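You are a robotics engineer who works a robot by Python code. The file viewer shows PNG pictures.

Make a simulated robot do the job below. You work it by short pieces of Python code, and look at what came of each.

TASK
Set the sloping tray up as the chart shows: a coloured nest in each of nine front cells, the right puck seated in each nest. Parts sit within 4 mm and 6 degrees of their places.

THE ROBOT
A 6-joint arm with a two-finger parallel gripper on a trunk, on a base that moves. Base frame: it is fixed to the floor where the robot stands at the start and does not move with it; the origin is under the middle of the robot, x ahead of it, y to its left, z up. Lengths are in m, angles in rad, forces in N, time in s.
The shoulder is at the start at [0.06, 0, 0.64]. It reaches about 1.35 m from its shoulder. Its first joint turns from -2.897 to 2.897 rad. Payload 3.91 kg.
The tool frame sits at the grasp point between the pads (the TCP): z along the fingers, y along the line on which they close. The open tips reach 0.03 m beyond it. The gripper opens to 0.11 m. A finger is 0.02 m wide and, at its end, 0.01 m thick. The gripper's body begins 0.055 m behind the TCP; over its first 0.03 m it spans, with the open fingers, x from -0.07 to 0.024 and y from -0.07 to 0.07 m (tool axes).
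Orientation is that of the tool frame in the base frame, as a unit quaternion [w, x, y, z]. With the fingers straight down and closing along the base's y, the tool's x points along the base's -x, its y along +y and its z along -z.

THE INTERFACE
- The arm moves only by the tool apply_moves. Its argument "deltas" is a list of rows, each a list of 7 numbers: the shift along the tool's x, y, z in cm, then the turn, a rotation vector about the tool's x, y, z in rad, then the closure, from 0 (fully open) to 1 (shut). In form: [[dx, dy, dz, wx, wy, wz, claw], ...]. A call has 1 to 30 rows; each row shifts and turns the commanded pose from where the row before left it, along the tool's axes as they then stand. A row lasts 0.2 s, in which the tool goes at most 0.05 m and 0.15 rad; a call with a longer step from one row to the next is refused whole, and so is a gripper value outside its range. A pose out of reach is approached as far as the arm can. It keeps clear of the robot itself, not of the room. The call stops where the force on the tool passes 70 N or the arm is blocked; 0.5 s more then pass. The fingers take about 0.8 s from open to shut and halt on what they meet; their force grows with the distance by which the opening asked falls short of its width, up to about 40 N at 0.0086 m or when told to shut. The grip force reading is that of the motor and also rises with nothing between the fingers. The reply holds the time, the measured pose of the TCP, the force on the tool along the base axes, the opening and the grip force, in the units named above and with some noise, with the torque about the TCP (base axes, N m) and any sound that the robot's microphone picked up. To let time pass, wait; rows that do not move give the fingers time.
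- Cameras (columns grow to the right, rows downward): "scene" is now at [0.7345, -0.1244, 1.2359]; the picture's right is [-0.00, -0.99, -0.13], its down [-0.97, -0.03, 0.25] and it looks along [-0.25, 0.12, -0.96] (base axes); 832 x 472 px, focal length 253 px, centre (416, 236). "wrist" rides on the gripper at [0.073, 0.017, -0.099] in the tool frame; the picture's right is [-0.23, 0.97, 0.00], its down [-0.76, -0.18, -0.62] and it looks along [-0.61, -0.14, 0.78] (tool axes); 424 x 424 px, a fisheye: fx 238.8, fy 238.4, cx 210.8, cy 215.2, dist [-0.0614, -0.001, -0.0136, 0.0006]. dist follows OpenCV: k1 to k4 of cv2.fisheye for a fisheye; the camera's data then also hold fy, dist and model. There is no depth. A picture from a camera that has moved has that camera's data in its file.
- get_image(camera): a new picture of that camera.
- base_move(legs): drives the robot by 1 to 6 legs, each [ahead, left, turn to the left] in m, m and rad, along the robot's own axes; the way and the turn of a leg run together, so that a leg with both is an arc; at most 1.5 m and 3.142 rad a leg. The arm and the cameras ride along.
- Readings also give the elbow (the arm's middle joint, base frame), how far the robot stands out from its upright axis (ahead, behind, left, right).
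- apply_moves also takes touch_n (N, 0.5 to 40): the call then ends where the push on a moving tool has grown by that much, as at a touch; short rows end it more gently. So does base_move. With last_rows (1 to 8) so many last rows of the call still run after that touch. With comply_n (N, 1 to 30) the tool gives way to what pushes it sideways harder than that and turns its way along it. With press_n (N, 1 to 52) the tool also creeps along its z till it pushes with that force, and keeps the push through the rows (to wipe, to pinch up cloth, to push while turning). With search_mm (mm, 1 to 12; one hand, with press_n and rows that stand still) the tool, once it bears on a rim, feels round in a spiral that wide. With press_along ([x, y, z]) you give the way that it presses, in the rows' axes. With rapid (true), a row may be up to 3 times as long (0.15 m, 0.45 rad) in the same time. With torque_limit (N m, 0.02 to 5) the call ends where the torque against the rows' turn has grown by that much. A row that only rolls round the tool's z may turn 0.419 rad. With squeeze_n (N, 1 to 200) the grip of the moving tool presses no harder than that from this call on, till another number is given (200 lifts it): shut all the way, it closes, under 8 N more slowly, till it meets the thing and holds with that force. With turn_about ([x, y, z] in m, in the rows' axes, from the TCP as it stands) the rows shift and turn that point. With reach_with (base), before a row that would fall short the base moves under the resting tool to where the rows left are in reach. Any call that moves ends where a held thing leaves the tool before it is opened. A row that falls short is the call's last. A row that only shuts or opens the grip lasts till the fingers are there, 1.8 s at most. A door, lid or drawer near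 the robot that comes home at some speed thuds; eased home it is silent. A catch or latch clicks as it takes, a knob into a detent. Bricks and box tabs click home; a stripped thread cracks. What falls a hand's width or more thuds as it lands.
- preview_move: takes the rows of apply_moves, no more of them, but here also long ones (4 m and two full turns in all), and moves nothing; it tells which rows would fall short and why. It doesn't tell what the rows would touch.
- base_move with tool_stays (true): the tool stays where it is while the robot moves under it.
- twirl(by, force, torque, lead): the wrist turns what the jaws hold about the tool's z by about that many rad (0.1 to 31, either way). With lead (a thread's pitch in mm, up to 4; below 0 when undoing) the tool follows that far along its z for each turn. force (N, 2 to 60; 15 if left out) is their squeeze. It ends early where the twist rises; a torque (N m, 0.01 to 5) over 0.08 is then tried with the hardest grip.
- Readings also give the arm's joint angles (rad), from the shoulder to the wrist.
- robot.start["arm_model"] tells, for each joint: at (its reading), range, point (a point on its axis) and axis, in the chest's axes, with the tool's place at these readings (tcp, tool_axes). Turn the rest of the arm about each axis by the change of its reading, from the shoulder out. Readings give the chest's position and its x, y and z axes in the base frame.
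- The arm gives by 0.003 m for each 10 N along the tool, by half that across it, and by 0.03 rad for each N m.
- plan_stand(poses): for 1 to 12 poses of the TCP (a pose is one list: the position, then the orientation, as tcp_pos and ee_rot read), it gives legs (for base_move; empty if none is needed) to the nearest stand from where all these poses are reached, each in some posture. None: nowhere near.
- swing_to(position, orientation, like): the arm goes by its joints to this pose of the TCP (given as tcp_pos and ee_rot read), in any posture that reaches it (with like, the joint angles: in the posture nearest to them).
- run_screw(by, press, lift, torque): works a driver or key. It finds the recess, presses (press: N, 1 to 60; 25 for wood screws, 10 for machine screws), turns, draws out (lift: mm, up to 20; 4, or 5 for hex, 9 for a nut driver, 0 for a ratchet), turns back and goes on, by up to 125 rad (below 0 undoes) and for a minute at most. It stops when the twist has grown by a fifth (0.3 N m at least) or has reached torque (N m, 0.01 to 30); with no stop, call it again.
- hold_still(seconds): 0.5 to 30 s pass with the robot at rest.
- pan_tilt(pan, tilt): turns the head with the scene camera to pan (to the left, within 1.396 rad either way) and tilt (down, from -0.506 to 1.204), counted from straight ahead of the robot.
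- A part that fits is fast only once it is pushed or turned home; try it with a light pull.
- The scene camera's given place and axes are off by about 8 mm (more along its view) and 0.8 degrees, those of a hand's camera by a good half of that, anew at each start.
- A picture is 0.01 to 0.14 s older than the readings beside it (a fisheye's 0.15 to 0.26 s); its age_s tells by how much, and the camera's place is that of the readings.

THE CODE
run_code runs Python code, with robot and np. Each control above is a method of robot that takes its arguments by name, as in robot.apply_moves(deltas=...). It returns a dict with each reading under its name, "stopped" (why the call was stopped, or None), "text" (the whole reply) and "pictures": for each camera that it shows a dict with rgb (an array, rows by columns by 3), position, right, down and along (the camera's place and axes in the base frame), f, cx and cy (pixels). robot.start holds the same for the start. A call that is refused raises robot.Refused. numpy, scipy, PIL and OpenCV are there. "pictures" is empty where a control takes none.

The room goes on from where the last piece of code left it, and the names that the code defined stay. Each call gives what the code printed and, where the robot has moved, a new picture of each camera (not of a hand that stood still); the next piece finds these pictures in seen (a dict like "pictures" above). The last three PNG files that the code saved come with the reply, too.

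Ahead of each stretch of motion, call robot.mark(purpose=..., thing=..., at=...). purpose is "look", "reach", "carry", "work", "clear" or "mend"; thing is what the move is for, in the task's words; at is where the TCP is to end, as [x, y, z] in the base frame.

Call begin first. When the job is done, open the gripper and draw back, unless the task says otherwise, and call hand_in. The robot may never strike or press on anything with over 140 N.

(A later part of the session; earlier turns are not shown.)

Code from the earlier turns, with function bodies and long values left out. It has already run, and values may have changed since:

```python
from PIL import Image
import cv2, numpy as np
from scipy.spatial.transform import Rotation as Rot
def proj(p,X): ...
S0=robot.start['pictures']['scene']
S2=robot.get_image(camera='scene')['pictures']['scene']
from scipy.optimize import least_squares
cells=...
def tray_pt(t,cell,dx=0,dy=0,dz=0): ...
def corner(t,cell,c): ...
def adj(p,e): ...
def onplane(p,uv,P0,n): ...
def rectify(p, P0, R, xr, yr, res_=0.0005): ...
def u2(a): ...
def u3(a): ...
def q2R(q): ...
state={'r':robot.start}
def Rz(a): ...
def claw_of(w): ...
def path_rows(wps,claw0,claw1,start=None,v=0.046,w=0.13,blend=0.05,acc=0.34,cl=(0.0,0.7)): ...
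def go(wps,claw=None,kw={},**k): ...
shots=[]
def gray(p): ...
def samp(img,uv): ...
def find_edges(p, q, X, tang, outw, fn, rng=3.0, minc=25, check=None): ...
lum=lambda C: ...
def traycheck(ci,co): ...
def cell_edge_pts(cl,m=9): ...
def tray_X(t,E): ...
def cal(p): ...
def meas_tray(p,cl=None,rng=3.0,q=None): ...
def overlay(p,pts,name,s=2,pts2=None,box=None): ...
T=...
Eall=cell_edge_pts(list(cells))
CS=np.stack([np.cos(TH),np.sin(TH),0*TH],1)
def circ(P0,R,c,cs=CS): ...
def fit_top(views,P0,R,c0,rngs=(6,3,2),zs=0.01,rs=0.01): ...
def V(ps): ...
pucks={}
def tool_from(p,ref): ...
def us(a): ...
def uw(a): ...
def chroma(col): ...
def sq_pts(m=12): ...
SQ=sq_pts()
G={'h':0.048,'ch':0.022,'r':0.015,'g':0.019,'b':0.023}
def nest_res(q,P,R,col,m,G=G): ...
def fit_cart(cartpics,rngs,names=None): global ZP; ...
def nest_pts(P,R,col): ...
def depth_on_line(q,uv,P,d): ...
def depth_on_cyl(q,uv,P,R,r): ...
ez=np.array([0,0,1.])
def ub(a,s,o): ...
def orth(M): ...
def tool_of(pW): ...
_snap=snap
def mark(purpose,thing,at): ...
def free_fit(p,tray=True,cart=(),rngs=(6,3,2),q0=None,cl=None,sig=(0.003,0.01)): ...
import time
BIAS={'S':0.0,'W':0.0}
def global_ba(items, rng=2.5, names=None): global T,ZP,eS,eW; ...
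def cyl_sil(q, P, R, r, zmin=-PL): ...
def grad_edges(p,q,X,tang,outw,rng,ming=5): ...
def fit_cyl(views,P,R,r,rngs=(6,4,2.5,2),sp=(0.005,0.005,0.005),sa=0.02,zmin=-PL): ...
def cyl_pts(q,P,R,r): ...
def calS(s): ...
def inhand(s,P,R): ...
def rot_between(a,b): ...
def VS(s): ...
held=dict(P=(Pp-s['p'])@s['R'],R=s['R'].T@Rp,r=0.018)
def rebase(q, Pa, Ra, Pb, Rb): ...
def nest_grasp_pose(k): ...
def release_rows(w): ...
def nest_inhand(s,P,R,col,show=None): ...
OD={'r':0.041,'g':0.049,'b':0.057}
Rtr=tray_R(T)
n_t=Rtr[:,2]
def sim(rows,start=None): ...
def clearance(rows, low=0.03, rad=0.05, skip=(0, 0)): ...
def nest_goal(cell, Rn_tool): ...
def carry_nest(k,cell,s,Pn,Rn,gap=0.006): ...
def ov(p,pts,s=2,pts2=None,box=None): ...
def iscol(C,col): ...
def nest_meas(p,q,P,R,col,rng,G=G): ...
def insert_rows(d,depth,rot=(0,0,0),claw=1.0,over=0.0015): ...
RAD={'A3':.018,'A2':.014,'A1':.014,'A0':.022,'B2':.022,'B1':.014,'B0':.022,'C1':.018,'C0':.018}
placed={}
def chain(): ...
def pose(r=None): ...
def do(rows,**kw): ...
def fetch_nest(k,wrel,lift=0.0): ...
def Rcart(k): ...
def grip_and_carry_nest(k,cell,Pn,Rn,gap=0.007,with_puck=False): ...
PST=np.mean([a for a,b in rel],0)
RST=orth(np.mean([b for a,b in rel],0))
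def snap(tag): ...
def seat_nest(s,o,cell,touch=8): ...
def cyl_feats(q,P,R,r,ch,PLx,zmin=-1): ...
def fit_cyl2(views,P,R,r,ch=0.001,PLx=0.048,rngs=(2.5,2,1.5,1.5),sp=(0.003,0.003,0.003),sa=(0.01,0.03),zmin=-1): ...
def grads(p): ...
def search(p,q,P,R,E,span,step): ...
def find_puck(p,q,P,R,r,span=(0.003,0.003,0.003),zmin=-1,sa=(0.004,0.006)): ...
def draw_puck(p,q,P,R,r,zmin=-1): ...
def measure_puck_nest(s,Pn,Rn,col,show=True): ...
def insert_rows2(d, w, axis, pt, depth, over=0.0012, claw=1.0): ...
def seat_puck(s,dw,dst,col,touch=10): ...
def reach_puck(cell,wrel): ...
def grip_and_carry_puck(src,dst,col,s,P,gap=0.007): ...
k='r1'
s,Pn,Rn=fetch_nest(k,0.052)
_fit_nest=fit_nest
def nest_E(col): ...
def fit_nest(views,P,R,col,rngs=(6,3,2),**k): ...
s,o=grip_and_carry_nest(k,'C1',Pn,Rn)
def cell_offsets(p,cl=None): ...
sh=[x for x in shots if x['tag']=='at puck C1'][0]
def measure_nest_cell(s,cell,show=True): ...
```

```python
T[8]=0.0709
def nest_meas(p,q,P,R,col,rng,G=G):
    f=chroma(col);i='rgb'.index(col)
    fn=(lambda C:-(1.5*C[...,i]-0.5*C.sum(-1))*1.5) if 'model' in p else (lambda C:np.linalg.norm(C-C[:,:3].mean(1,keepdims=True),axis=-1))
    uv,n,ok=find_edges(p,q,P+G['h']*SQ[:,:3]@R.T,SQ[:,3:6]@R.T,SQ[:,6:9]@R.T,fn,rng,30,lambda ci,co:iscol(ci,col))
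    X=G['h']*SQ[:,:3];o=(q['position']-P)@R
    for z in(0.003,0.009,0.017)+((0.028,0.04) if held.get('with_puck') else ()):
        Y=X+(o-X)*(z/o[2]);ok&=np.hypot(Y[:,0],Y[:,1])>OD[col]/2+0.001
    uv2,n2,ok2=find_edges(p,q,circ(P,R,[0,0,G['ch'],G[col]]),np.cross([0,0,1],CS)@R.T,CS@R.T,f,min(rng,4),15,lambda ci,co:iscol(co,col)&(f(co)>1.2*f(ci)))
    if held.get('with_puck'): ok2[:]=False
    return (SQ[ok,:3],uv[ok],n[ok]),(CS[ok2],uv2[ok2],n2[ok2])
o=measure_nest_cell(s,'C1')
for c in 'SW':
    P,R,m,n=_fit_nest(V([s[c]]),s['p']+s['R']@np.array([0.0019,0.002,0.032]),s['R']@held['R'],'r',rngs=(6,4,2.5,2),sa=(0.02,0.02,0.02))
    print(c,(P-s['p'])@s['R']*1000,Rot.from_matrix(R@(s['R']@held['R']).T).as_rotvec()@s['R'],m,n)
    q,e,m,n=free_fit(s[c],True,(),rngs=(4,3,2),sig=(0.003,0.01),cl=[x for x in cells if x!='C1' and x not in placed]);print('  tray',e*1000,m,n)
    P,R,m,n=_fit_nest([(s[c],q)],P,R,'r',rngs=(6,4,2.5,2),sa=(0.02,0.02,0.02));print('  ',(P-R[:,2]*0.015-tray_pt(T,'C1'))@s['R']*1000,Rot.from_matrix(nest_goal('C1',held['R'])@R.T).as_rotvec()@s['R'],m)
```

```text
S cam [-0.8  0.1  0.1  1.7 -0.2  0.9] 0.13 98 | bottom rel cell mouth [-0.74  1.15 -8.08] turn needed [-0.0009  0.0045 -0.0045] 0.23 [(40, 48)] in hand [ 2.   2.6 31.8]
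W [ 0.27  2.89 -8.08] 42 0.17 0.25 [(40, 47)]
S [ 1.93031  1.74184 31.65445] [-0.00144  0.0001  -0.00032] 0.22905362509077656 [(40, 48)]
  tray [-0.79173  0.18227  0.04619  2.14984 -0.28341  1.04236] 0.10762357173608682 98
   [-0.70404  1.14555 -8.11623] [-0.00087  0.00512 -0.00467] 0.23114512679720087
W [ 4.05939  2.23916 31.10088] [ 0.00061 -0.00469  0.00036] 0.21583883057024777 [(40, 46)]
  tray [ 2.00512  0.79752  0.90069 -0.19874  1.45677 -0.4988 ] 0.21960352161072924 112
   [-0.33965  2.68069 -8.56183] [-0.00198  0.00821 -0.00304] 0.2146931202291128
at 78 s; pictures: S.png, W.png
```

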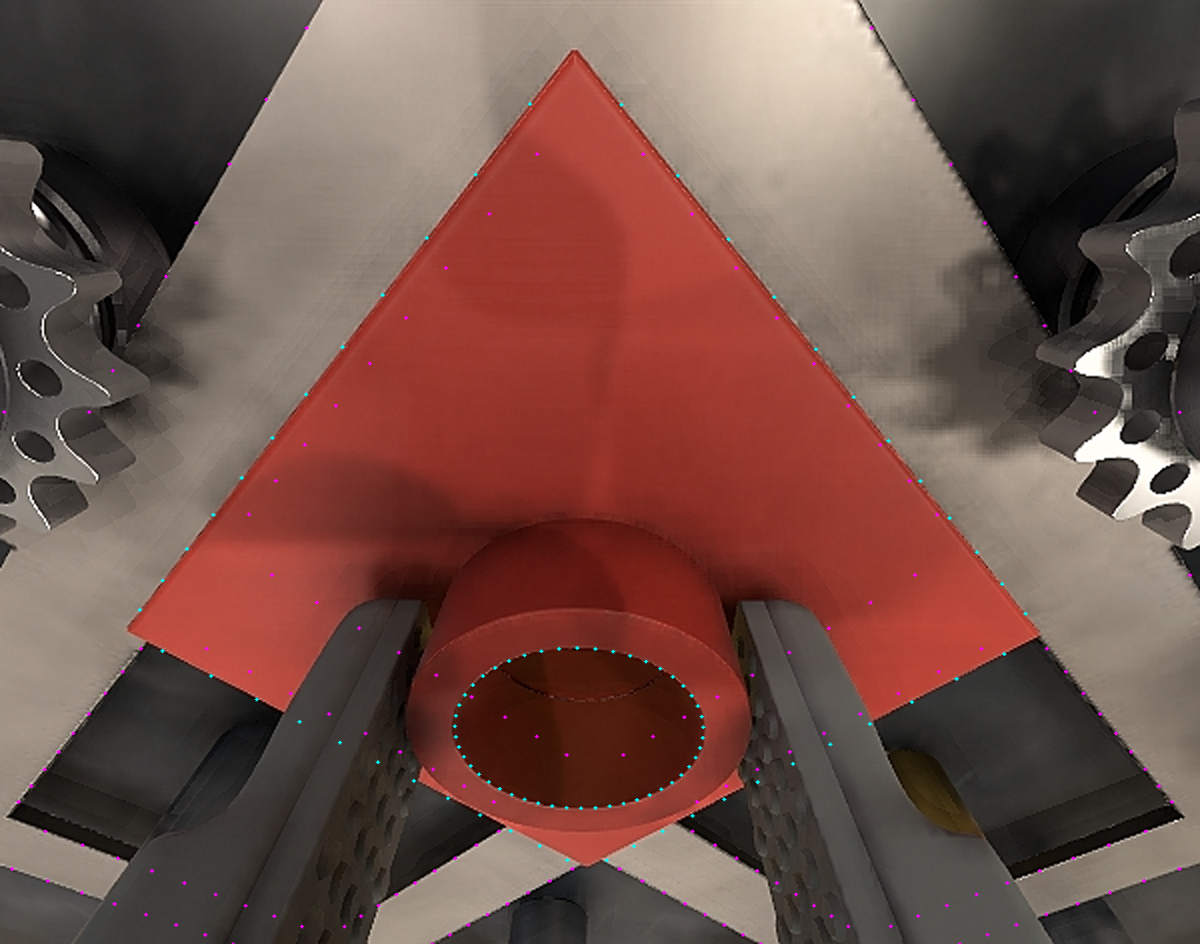

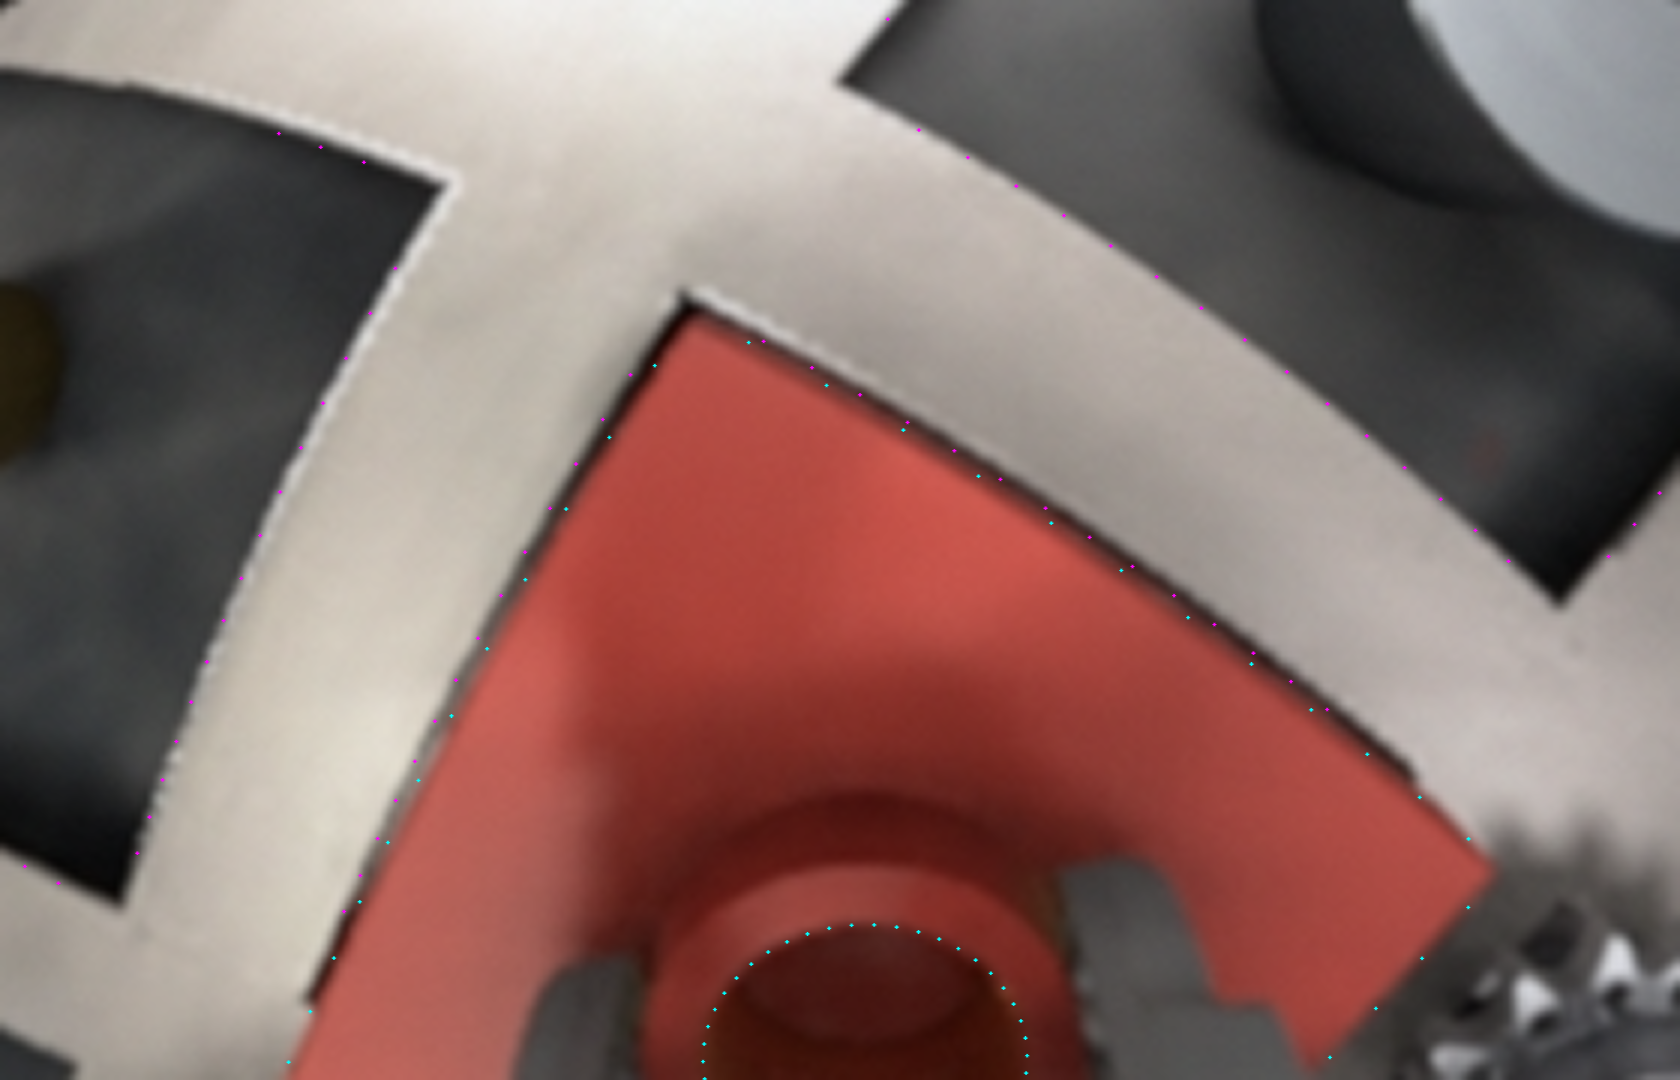

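```python
s_old=s;s=snap('above C1 b');print((s['p']-s_old['p'])*1000,(s['W']['position']-s_old['W']['position'])*1000,s['W']['age_s'],s_old['W']['age_s'])
o=measure_nest_cell(s,'C1')
im=s['W']['rgb'][55:165,110:330].astype(float)
Image.fromarray(np.concatenate([cv2.resize(im[...,c],None,fx=5,fy=5,interpolation=cv2.INTER_CUBIC) for c in(0,2)],0).clip(0,255).astype(np.uint8)).save('S.png')
```

```text
[0. 0. 0.] [0. 0. 0.] 0.176 0.176
S cam [-0.8  0.1  0.1  1.8 -0.2  0.9] 0.13 98 | bottom rel cell mouth [-0.73  1.15 -8.08] turn needed [-0.0009  0.0046 -0.0046] 0.22 [(40, 48)] in hand [ 2.   2.6 31.8]
W [ 0.23  2.9  -8.08] 42 0.18 0.23 [(40, 48)]
at 78 s; pictures: W.png, S.png
```

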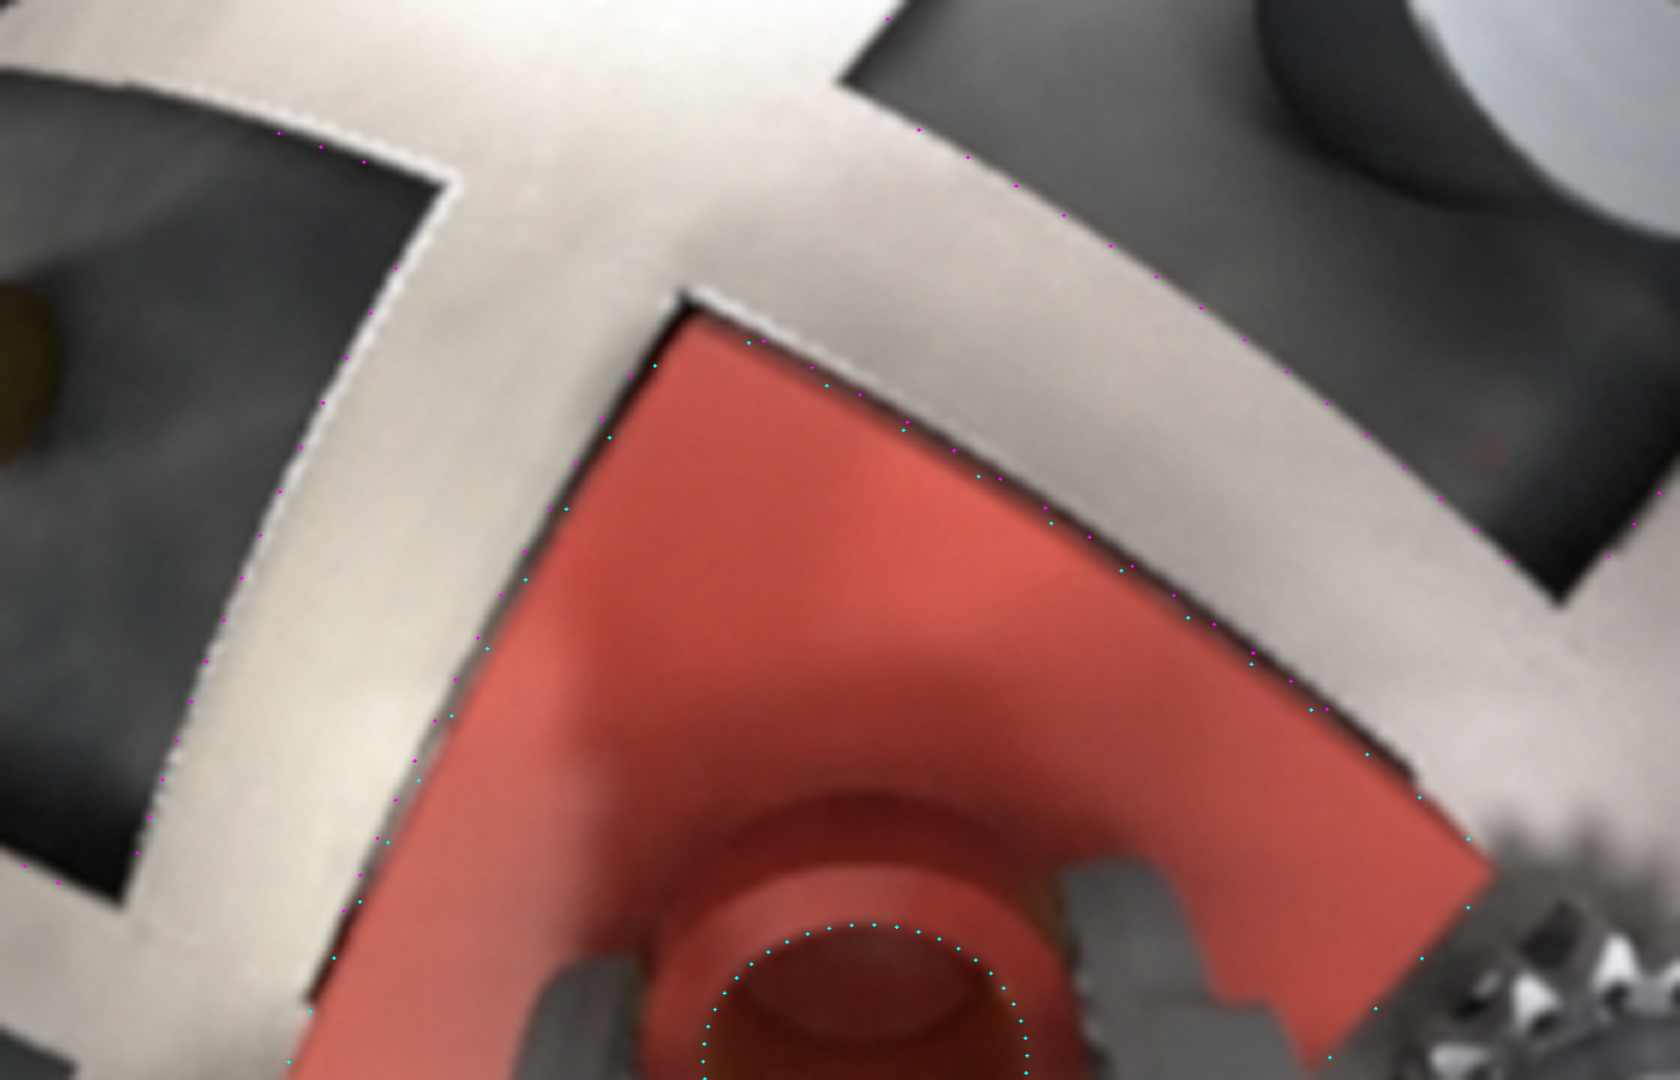

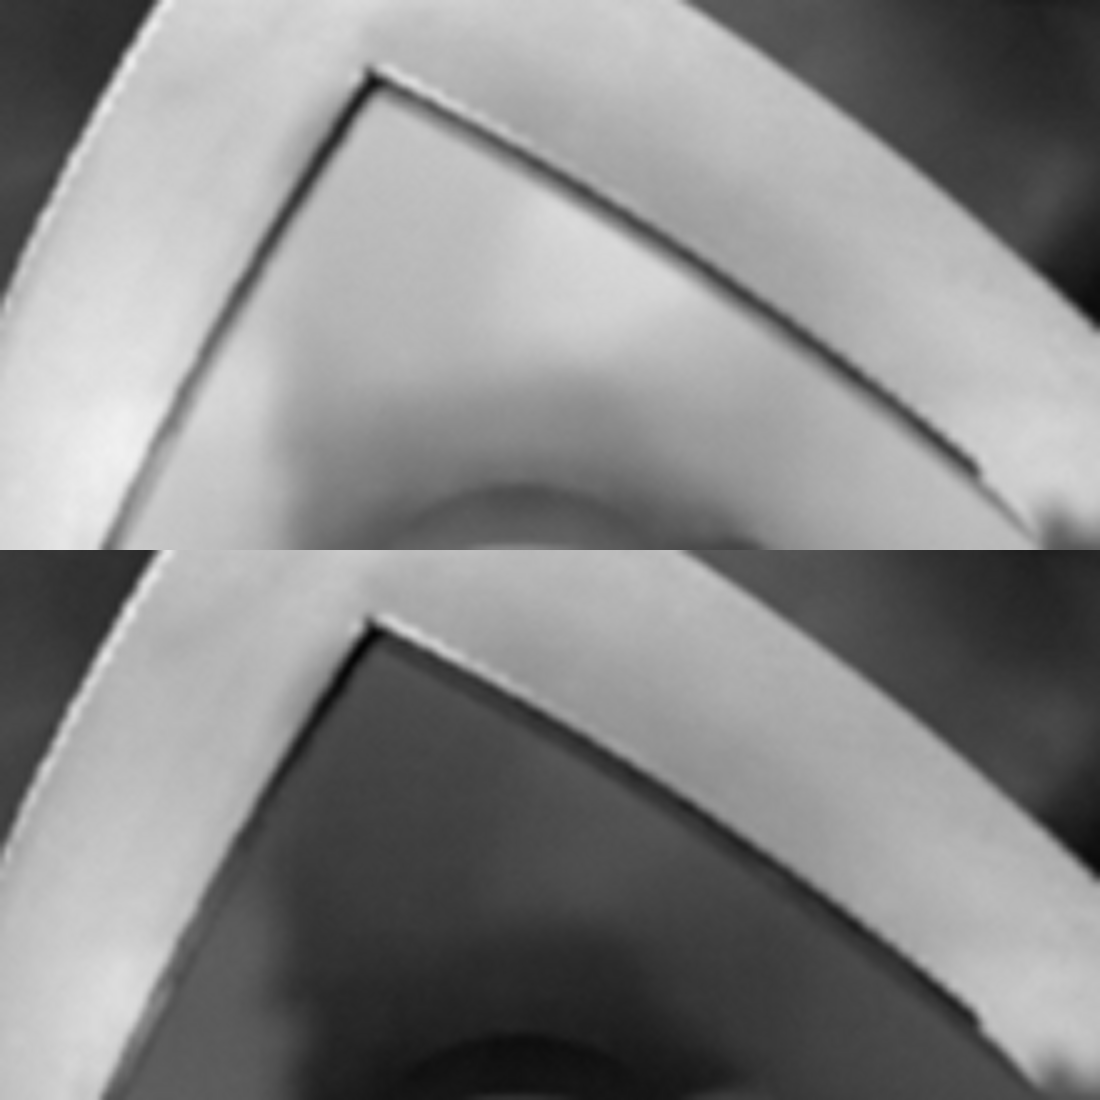

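```python
def snap(tag,wait=0.6):
    time.sleep(wait)
    s=_snap(tag);s['p'],s['R']=tool_from(s['S'],(PST,RST));return s
def seat_nest(s,o,cell,touch=8,d=None):
    if d is None:
        d=0.75*o[0][0]+0.25*o[1][0]
        assert np.linalg.norm((o[0][0]-o[1][0])[:2])<0.0016,'disagree'
    w=o[0][1];assert abs(w).max()<0.03
    z0=s['p'].copy()
    rows=insert_rows2(d,w,n_t@s['R'],held['P']+[0,0,0.015],0.013,over=0.0013)
    mark('work','set the '+state['thing']+' into its cell',sim(rows)[-1][0])
    r=do(rows,touch_n=touch)
    s=snap('in '+cell);print('moved',np.round((s['p']-z0)@s['R']*1000,1),'wanted',np.round((-d+[0,0,0.013])*1000,1))
    o=measure_nest_cell(s,cell,False);d=o[0][0]
    if d[2]>0.0112: placed[cell]=((s['R']@d)@Rtr)[:2];print('IN',placed[cell])
    return s
s=seat_nest(s,o,'C1',d=np.array([-0.0006,0.0013,-0.008]))
```

```text
t 80.3 pos [0.7815, 0.284, 0.9633] q [0.062, -0.002, 0.998, 0.0] F [-1.2, 0.0, 2.1] Tq [0.29, 0.14, 0.09] w 0.0409 gf 39.6 stop None rows 9
moved [ 0.2 -0.9 20.7] wanted [ 0.6 -1.3 21. ]
S cam [-0.8 -0.1  0.4  0.1 -0.1  0.5] 0.13 55 | bottom rel cell mouth [-0.08  0.25 13.01] turn needed [ 0.0001 -0.0023  0.0052] 0.3 [(40, 48)] in hand [ 2.1  2.6 32.2]
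W [ 0.98  0.63 13.01] 41 0.13 0.14 [(40, 48)]
IN [0.00012 0.00028]
at 80 s; pictures: scene, wrist
```

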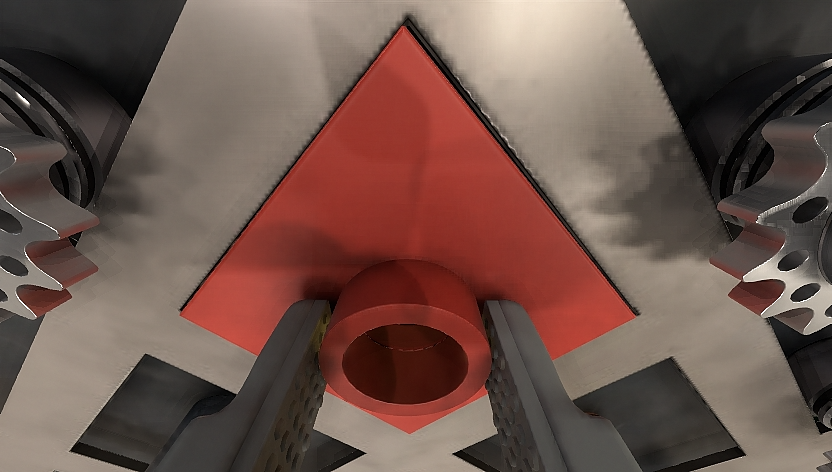

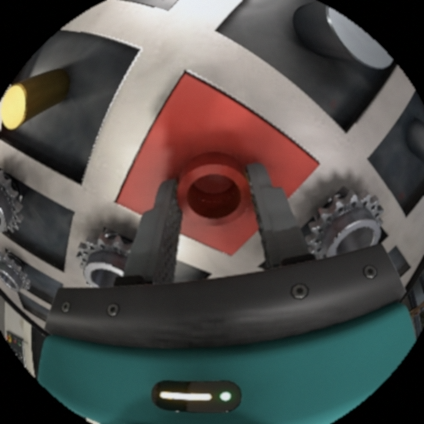

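```python
for kk in('A1','A0','B0','C0','B1','A2'):
    c=pucks[kk]
    P,R,m,n=fit_cyl(V([S0,S2]),tray_pt(T,kk,*c[:3]),Rtr,RAD[kk],rngs=(2.5,2),sp=(0.01,0.01,0.01),sa=0.0003,zmin=-0.025)
    o_=cal(S2)['position'];v=P-o_;P=o_+v*((0.0365-(o_-T[:3])@n_t)/(v@n_t))
    pucks[kk]=np.r_[(P-tray_pt(T,kk))@Rtr,RAD[kk]];print(kk,pucks[kk])
s,P=reach_puck('A1',0.053)
```

```text
A1 [-0.00195  0.01579  0.0365   0.014  ]
A0 [-0.00489 -0.03056  0.0365   0.022  ]
B0 [-0.00054 -0.00286  0.0365   0.022  ]
C0 [-0.0116   0.00665  0.0365   0.018  ]
B1 [-0.00603 -0.00077  0.0365   0.014  ]
A2 [0.00128 0.00212 0.0365  0.014  ]
t 81.4 pos [0.7817, 0.284, 0.9632] q [0.062, -0.002, 0.998, 0.0] F [0.2, 0.3, -0.1] Tq [0.01, 0.0, 0.03] w 0.053 gf 0.0 stop None rows 1
  > mean force: [-0.19, -0.28, 0.08]
t 83.9 pos [0.5965, 0.2998, 0.9565] q [0.062, -0.002, 0.998, 0.0] F [-0.2, 0.1, -0.4] Tq [-0.01, -0.03, -0.02] w 0.053 gf 0.1 stop None rows 10
[-0.00023 -0.00007  0.00023] [-0.00093 -0.00171 -0.00425]
puck top in tool [ 0.8  3.2 13. ] in cell [-0.9 16.9 36.8] 0.13 [252] 232
at 84 s; pictures: scene, wrist, a.png
```

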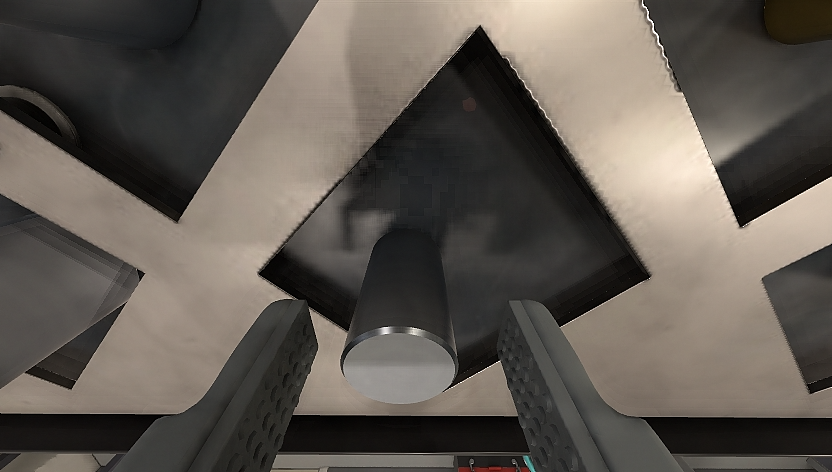

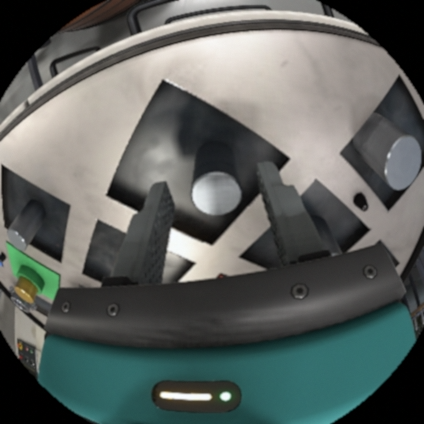

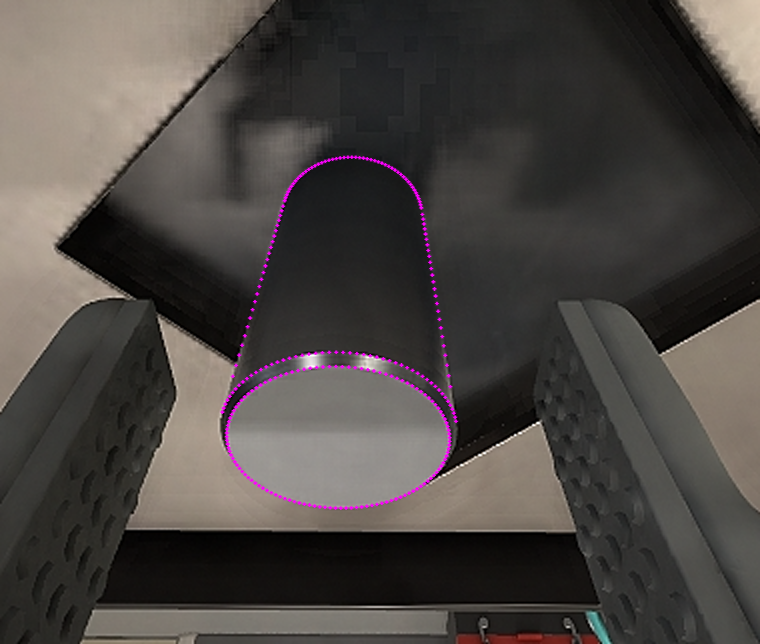

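```python
s,dw=grip_and_carry_puck('A1','C1','r',s,P)
```

```text
t 84.6 pos [0.5956, 0.3014, 0.9565] q [0.061, -0.003, 0.998, -0.002] F [-0.7, -0.7, 0.6] Tq [-0.07, 0.0, 0.01] w 0.028 gf 40.7 stop None rows 1
  > mean force: [-0.15, -0.17, 0.3]
held [ 0.7  1.6 13.5] [-0.00218 -0.01156 -0.99993] 0.14 [249] 231
t 87.1 pos [0.7729, 0.2863, 1.0164] q [0.06, -0.003, 0.998, -0.001] F [-0.5, 0.4, -2.3] Tq [0.0, 0.02, -0.01] w 0.028 gf 39.9 stop None rows 10
[-0.00028  0.00004  0.00038] [ 0.00064  0.00045 -0.00458]
nest [0.78404 0.28592 0.93025] 0.1 [(39, 27)] W diff [-0.33 -0.04  2.29] 0.2 [(34, 19)]
bottom rel bore (tool axes, mm) [ 0.83  1.64 -7.62] turn [ 0.0096 -0.0056  0.    ] 0.11 [256] 243 top in hand [ 0.8  1.6 13.5] [-0.004 -0.011]
nest in cell [ 0.4 -0.8  1.8] [-0.   -0.09  0.28]
at 87 s; pictures: scene, wrist, a.png
```

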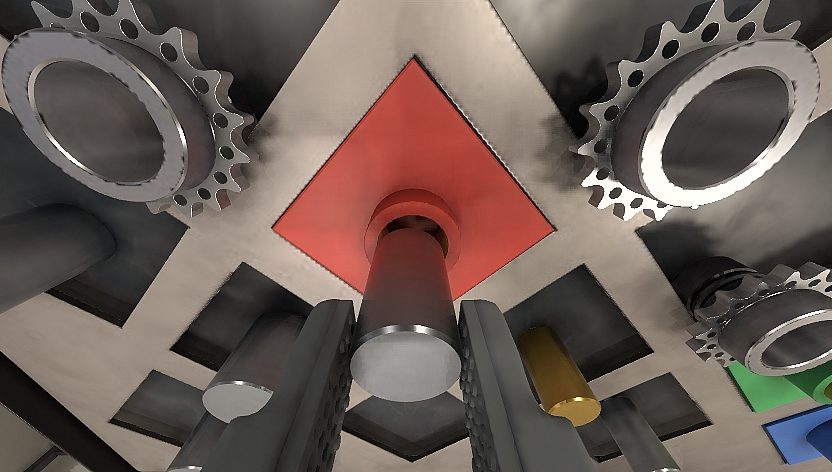

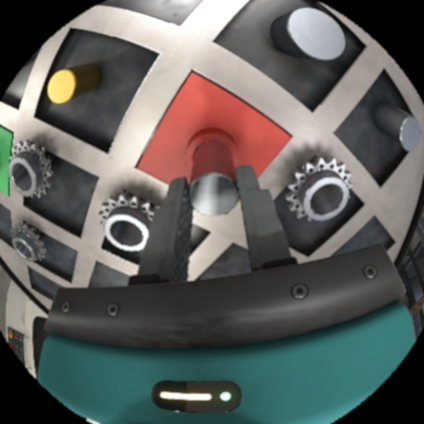

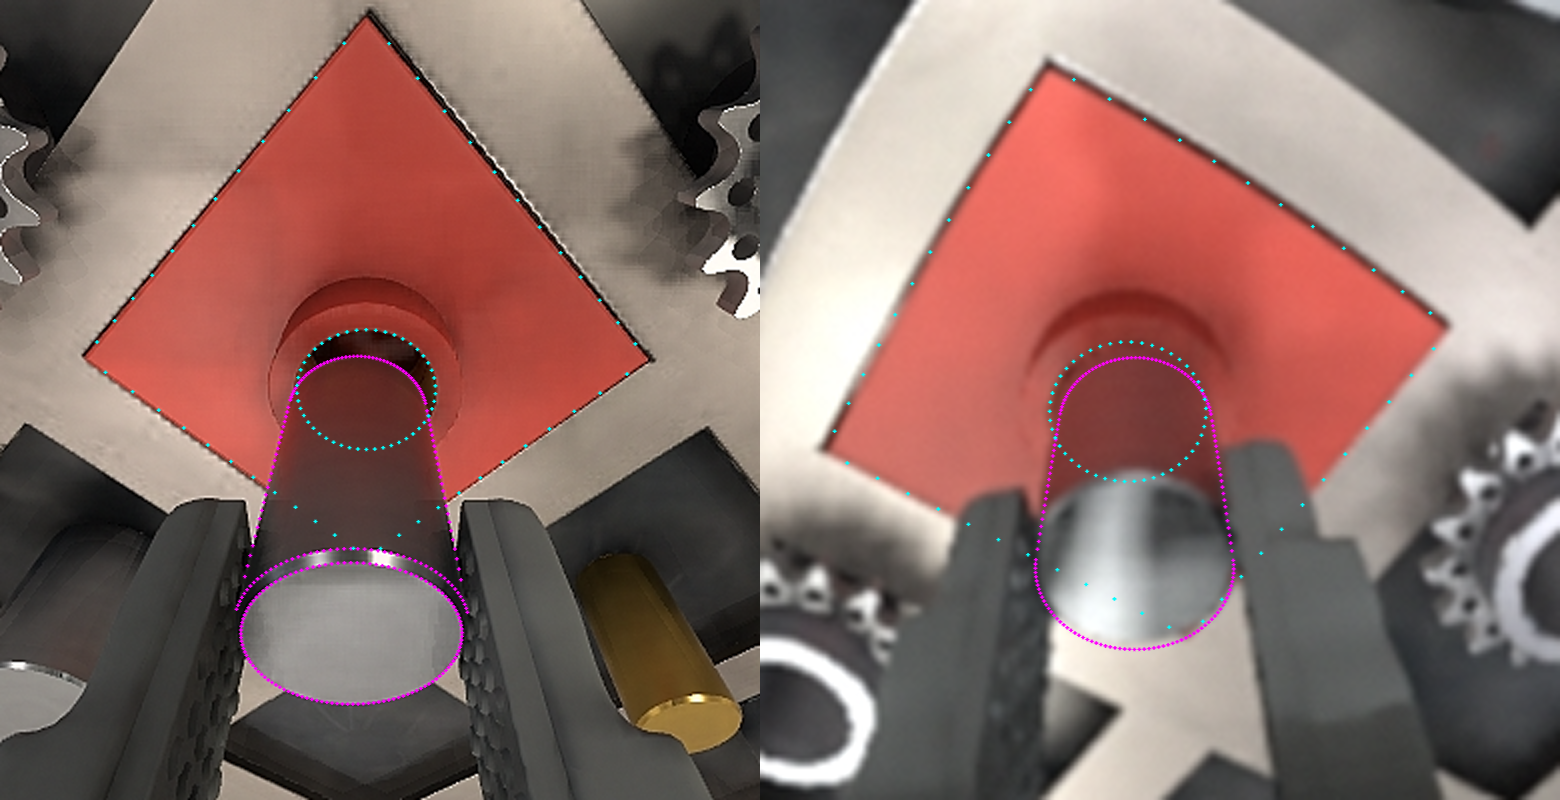

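```python
s=seat_puck(s,dw,'C1','r',touch=9)
```

```text
t 89.4 pos [0.7775, 0.2838, 0.986] q [0.065, 0.001, 0.998, -0.004] F [0.4, 0.7, 3.8] Tq [-0.02, 0.0, -0.02] w 0.028 gf 40.0 stop None rows 11
moved [-0.5 -0.2 32.3] wanted [-0.8 -1.6 35.1]
puck top in cell [ 1.  -0.4 43.2] [-0.012 -0.001  1.   ] 0.1 [209] 200
at 89 s; pictures: scene, wrist
```

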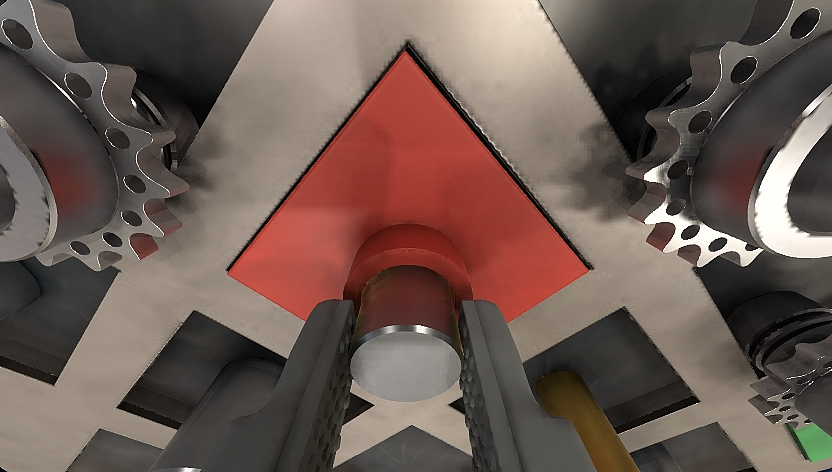

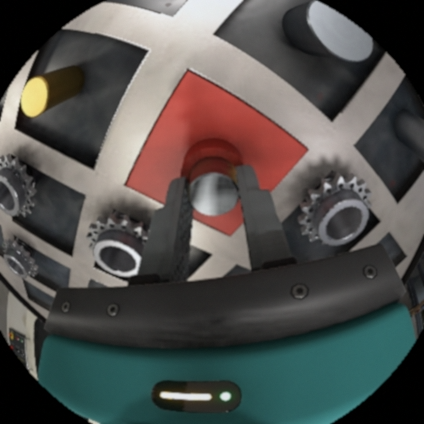

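```python
k='b2';s,Pn,Rn=fetch_nest(k,0.044)
```

```text
25 clear (0.037, 0.247)
t 90.4 pos [0.7777, 0.2838, 0.9855] q [0.064, 0.002, 0.998, -0.005] F [-0.5, 0.8, -1.0] Tq [-0.02, -0.01, 0.03] w 0.0439 gf 0.0 stop None rows 1
  > mean force: [-0.25, 0.09, -0.11]
t 96.5 pos [0.1812, -0.4232, 0.8493] q [0.002, 0.391, 0.921, 0.0] F [-0.6, -0.5, -0.6] Tq [-0.02, 0.0, -0.01] w 0.0769 gf 0.0 stop None rows 25
[ 0.00023 -0.00022 -0.00101] [-0.00337 -0.00189 -0.00166]
nest in tool [ 2.9  1.8 31.8] 0.2 [(27, 48)]
at 96 s; pictures: scene, wrist
```

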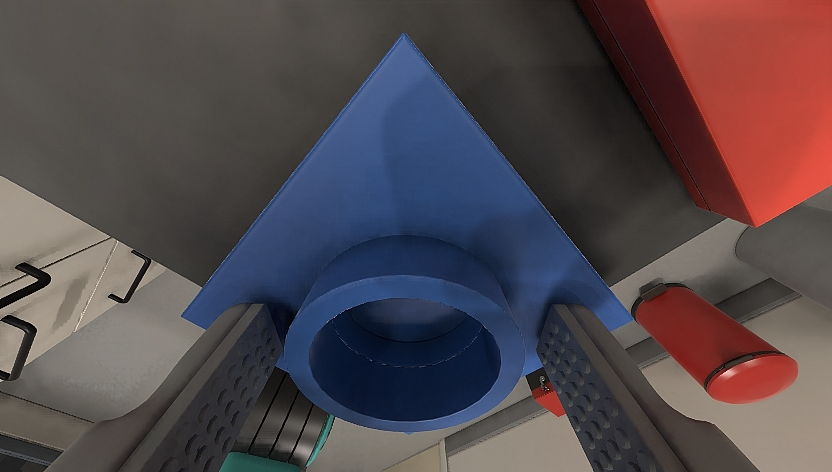

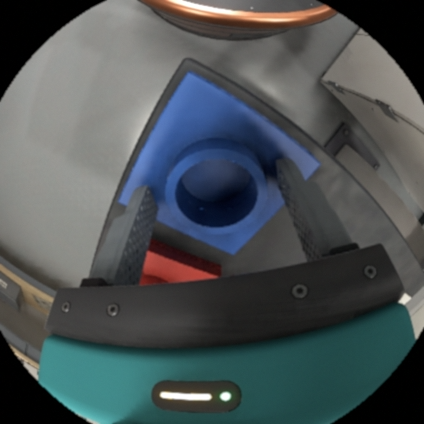

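```python
def grip_and_carry_nest(k,cell,Pn,Rn,gap=0.007,with_puck=False):
    held.clear();held['with_puck']=with_puck
    r=do([[0.]*6+[1.0]]);assert abs(r['gripper_width']-OD[k[0]])<0.004
    s=snap('grip '+k)
    Pn,Rn,m,n=fit_nest(V([s['S']]),Pn,Rn,k[0],rngs=(12,6,2.5,2),sa=(0.005,0.005,0.05))
    held.update(P=(Pn-s['p'])@s['R']+[-0.0012,0.0006,0.0003],R=s['R'].T@Rn,col=k[0]);print('held',np.round(held['P']*1000,1),held['R'][:,2],round(m,2),n)
    Rg=nest_goal(cell,held['R']);Rtool=Rg@held['R'].T
    tgt=tray_pt(T,cell,0,0,0.015+gap)-Rtool@held['P'];p0,Ra=pose()
    up=tgt+n_t*0.07;w1=p0+ez*0.075
    f=np.clip((-0.27-w1[1])/(up[1]-w1[1]),0.3,0.75);w2=w1+(up-w1)*f;w2[2]=max(up[2]-0.005,1.025);w2[0]=min(w2[0],0.46)
    rows=path_rows([(w1,Ra,0.04),(w2,None,0.12),(up,Rtool,0.03),(tgt,Rtool)],1,1,v=0.0485,acc=0.3)
    cl=clearance(rows,0.048,0.07,(0,4));print(len(rows),'clear',cl);assert cl[0]>0.012 and cl[1]>0.02
    pv=robot.preview_move(deltas=rows[:30])['text'];assert pv.startswith('every row'),pv
    mark('carry',state['thing']+' to its cell',tgt-n_t*(0.0135+gap))
    if len(rows)>30: do(rows[:30]);rows=rows[30:]
    r=do(rows)
    s=snap('above '+cell);print(s['p']-tgt,Rot.from_matrix(Rtool.T@s['R']).as_rotvec())
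    return s,measure_nest_cell(s,cell)
s,o=grip_and_carry_nest(k,'A1',Pn,Rn)
```

```text
t 97.6 pos [0.1815, -0.4228, 0.8492] q [0.002, 0.391, 0.921, 0.0] F [-0.5, -0.1, 2.2] Tq [-0.04, 0.28, -0.03] w 0.057 gf 40.6 stop None rows 1
  > mean force: [0.05, -0.05, 0.33]
held [ 1.7  1.7 32. ] [-0.00469  0.00321 -0.99998] 0.16 [(27, 48)]
23 clear (0.037, 0.253)
t 103.3 pos [0.5978, 0.2857, 0.9616] q [0.065, -0.002, 0.998, 0.002] F [-0.5, 0.2, -1.6] Tq [0.02, 0.0, 0.02] w 0.057 gf 39.6 stop None rows 23
[ 0.0004  -0.00048  0.00126] [-0.0022  -0.00248 -0.00058]
S cam [-0.9 -0.3 -0.  -0.8  0.1 -0.5] 0.12 55 | bottom rel cell mouth [-1.18  0.61 -8.43] turn needed [0.0038 0.0002 0.0012] 0.15 [(28, 40)] in hand [ 1.2  2.6 31.8]
W [-1.18  0.61 -8.43] 0 0.0 0.15 [(41, 44)]
at 103 s; pictures: scene, wrist, S.png, W.png
```

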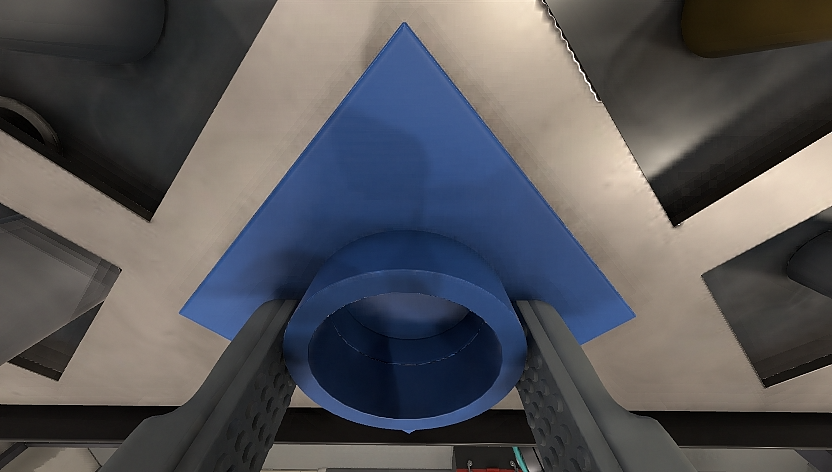

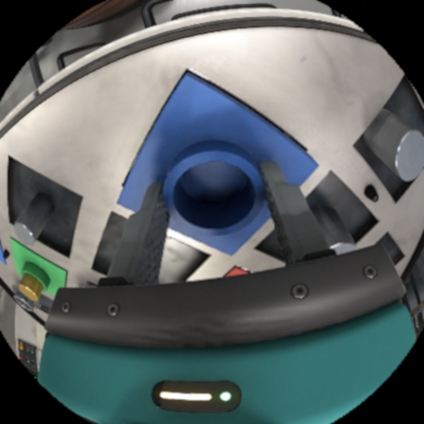

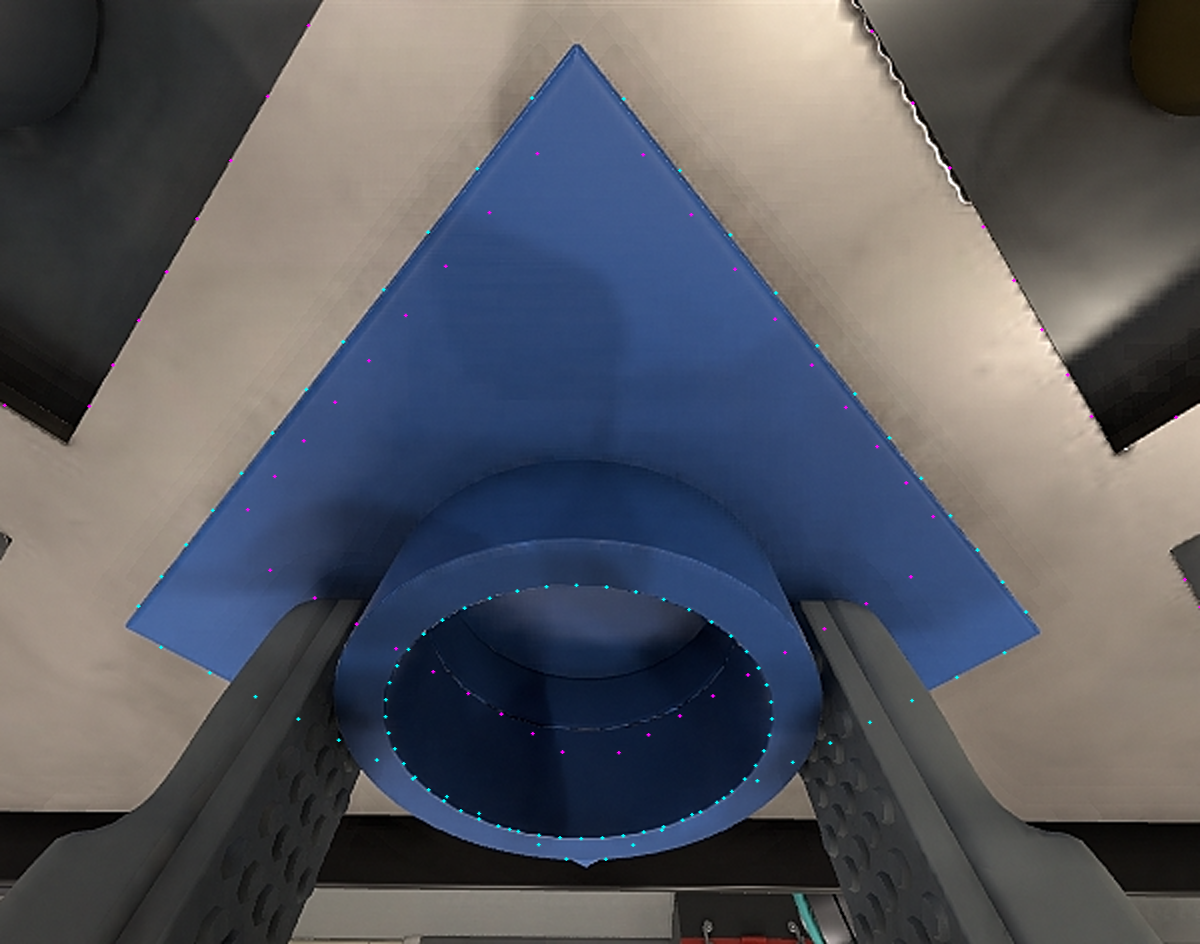

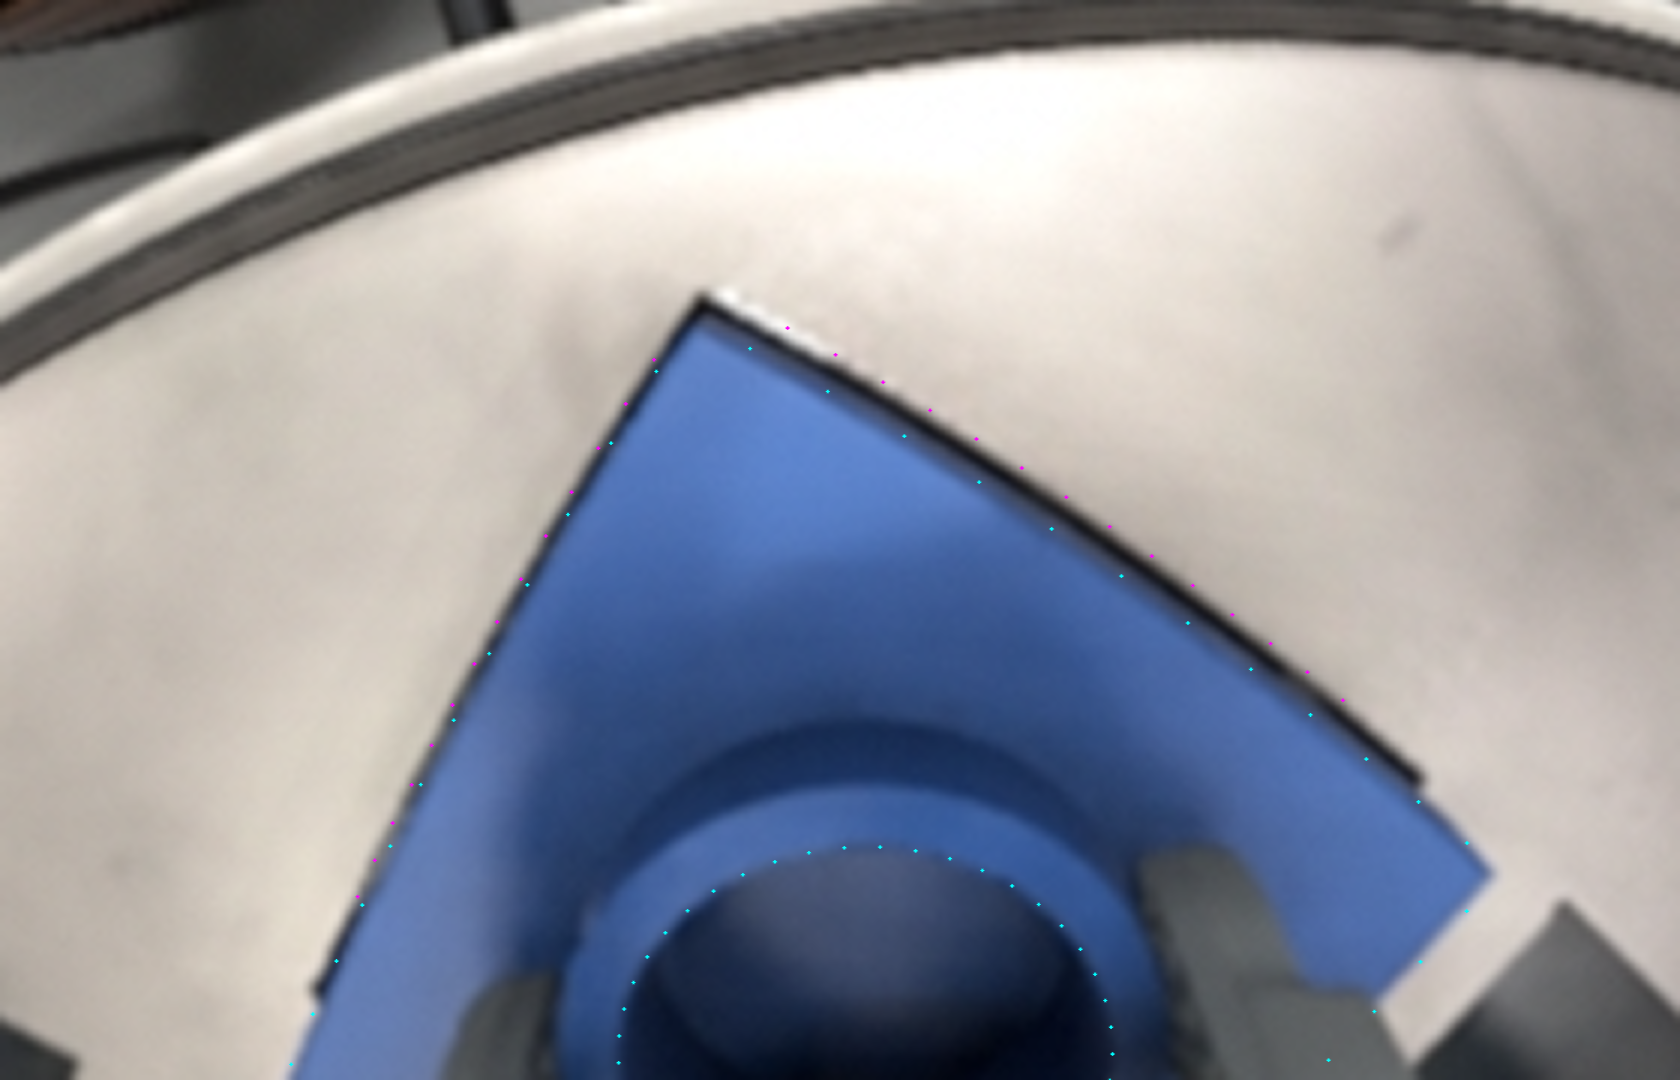

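```python
s=seat_nest(s,o,'A1',d=np.array([-0.0010,0.0008,-0.0084]))
```

```text
t 105.7 pos [0.5998, 0.2839, 0.9398] q [0.063, -0.001, 0.998, 0.001] F [-0.1, 1.1, 2.4] Tq [0.25, 0.04, 0.03] w 0.057 gf 40.2 stop None rows 9
moved [ 0.9 -0.  21.2] wanted [ 1.  -0.8 21.4]
S cam [-0.7 -0.4  0.  -1.7  0.1 -0.2] 0.13 35 | bottom rel cell mouth [-0.07  0.24 12.84] turn needed [-0.     -0.0051  0.0016] 0.17 [(28, 41)] in hand [ 1.3  2.4 31.8]
W [-0.07  0.24 12.84] 0 0.0 0.14 [(41, 44)]
IN [0.00012 0.00028]
at 106 s; pictures: scene, wrist
```

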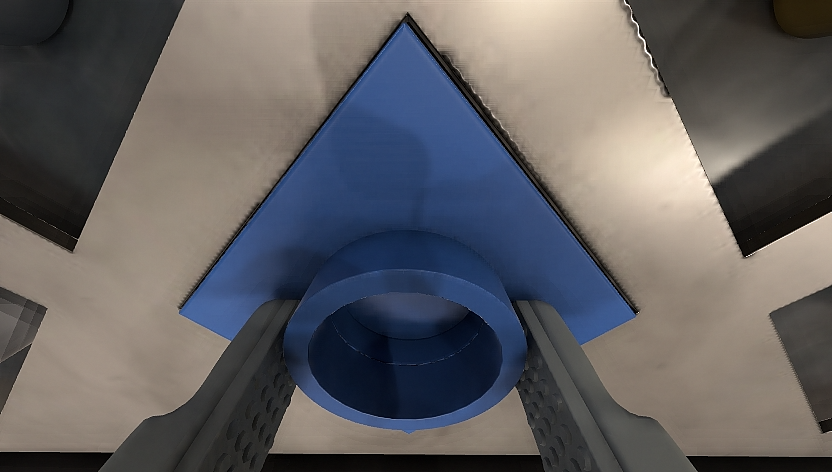

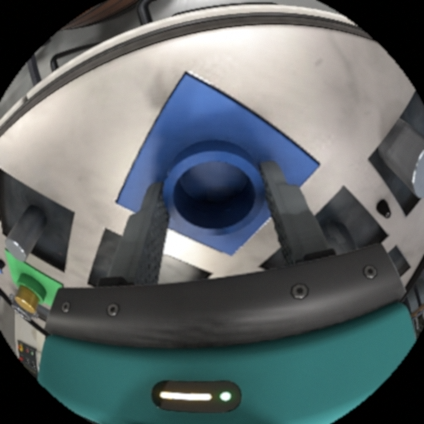

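```python
s,P=reach_puck('A0',0.069)
```

```text
t 106.7 pos [0.5999, 0.2839, 0.9394] q [0.063, -0.001, 0.998, 0.0] F [-0.1, 0.2, -0.3] Tq [0.0, -0.01, -0.01] w 0.0691 gf 0.1 stop None rows 1
  > mean force: [-0.05, 0.19, -0.71]
t 109.1 pos [0.5959, 0.4356, 0.956] q [0.062, 0.002, 0.998, 0.001] F [0.5, 0.2, 1.3] Tq [0.02, 0.0, -0.03] w 0.0691 gf 0.1 stop None rows 9
[ 0.00141  0.00001 -0.00009] [ 0.00005 -0.00255  0.00362]
puck top in tool [ 2.6  3.8 12.9] in cell [ -4.1 -28.7  36.4] 0.09 [253] 247
at 109 s; pictures: scene, wrist, a.png
```

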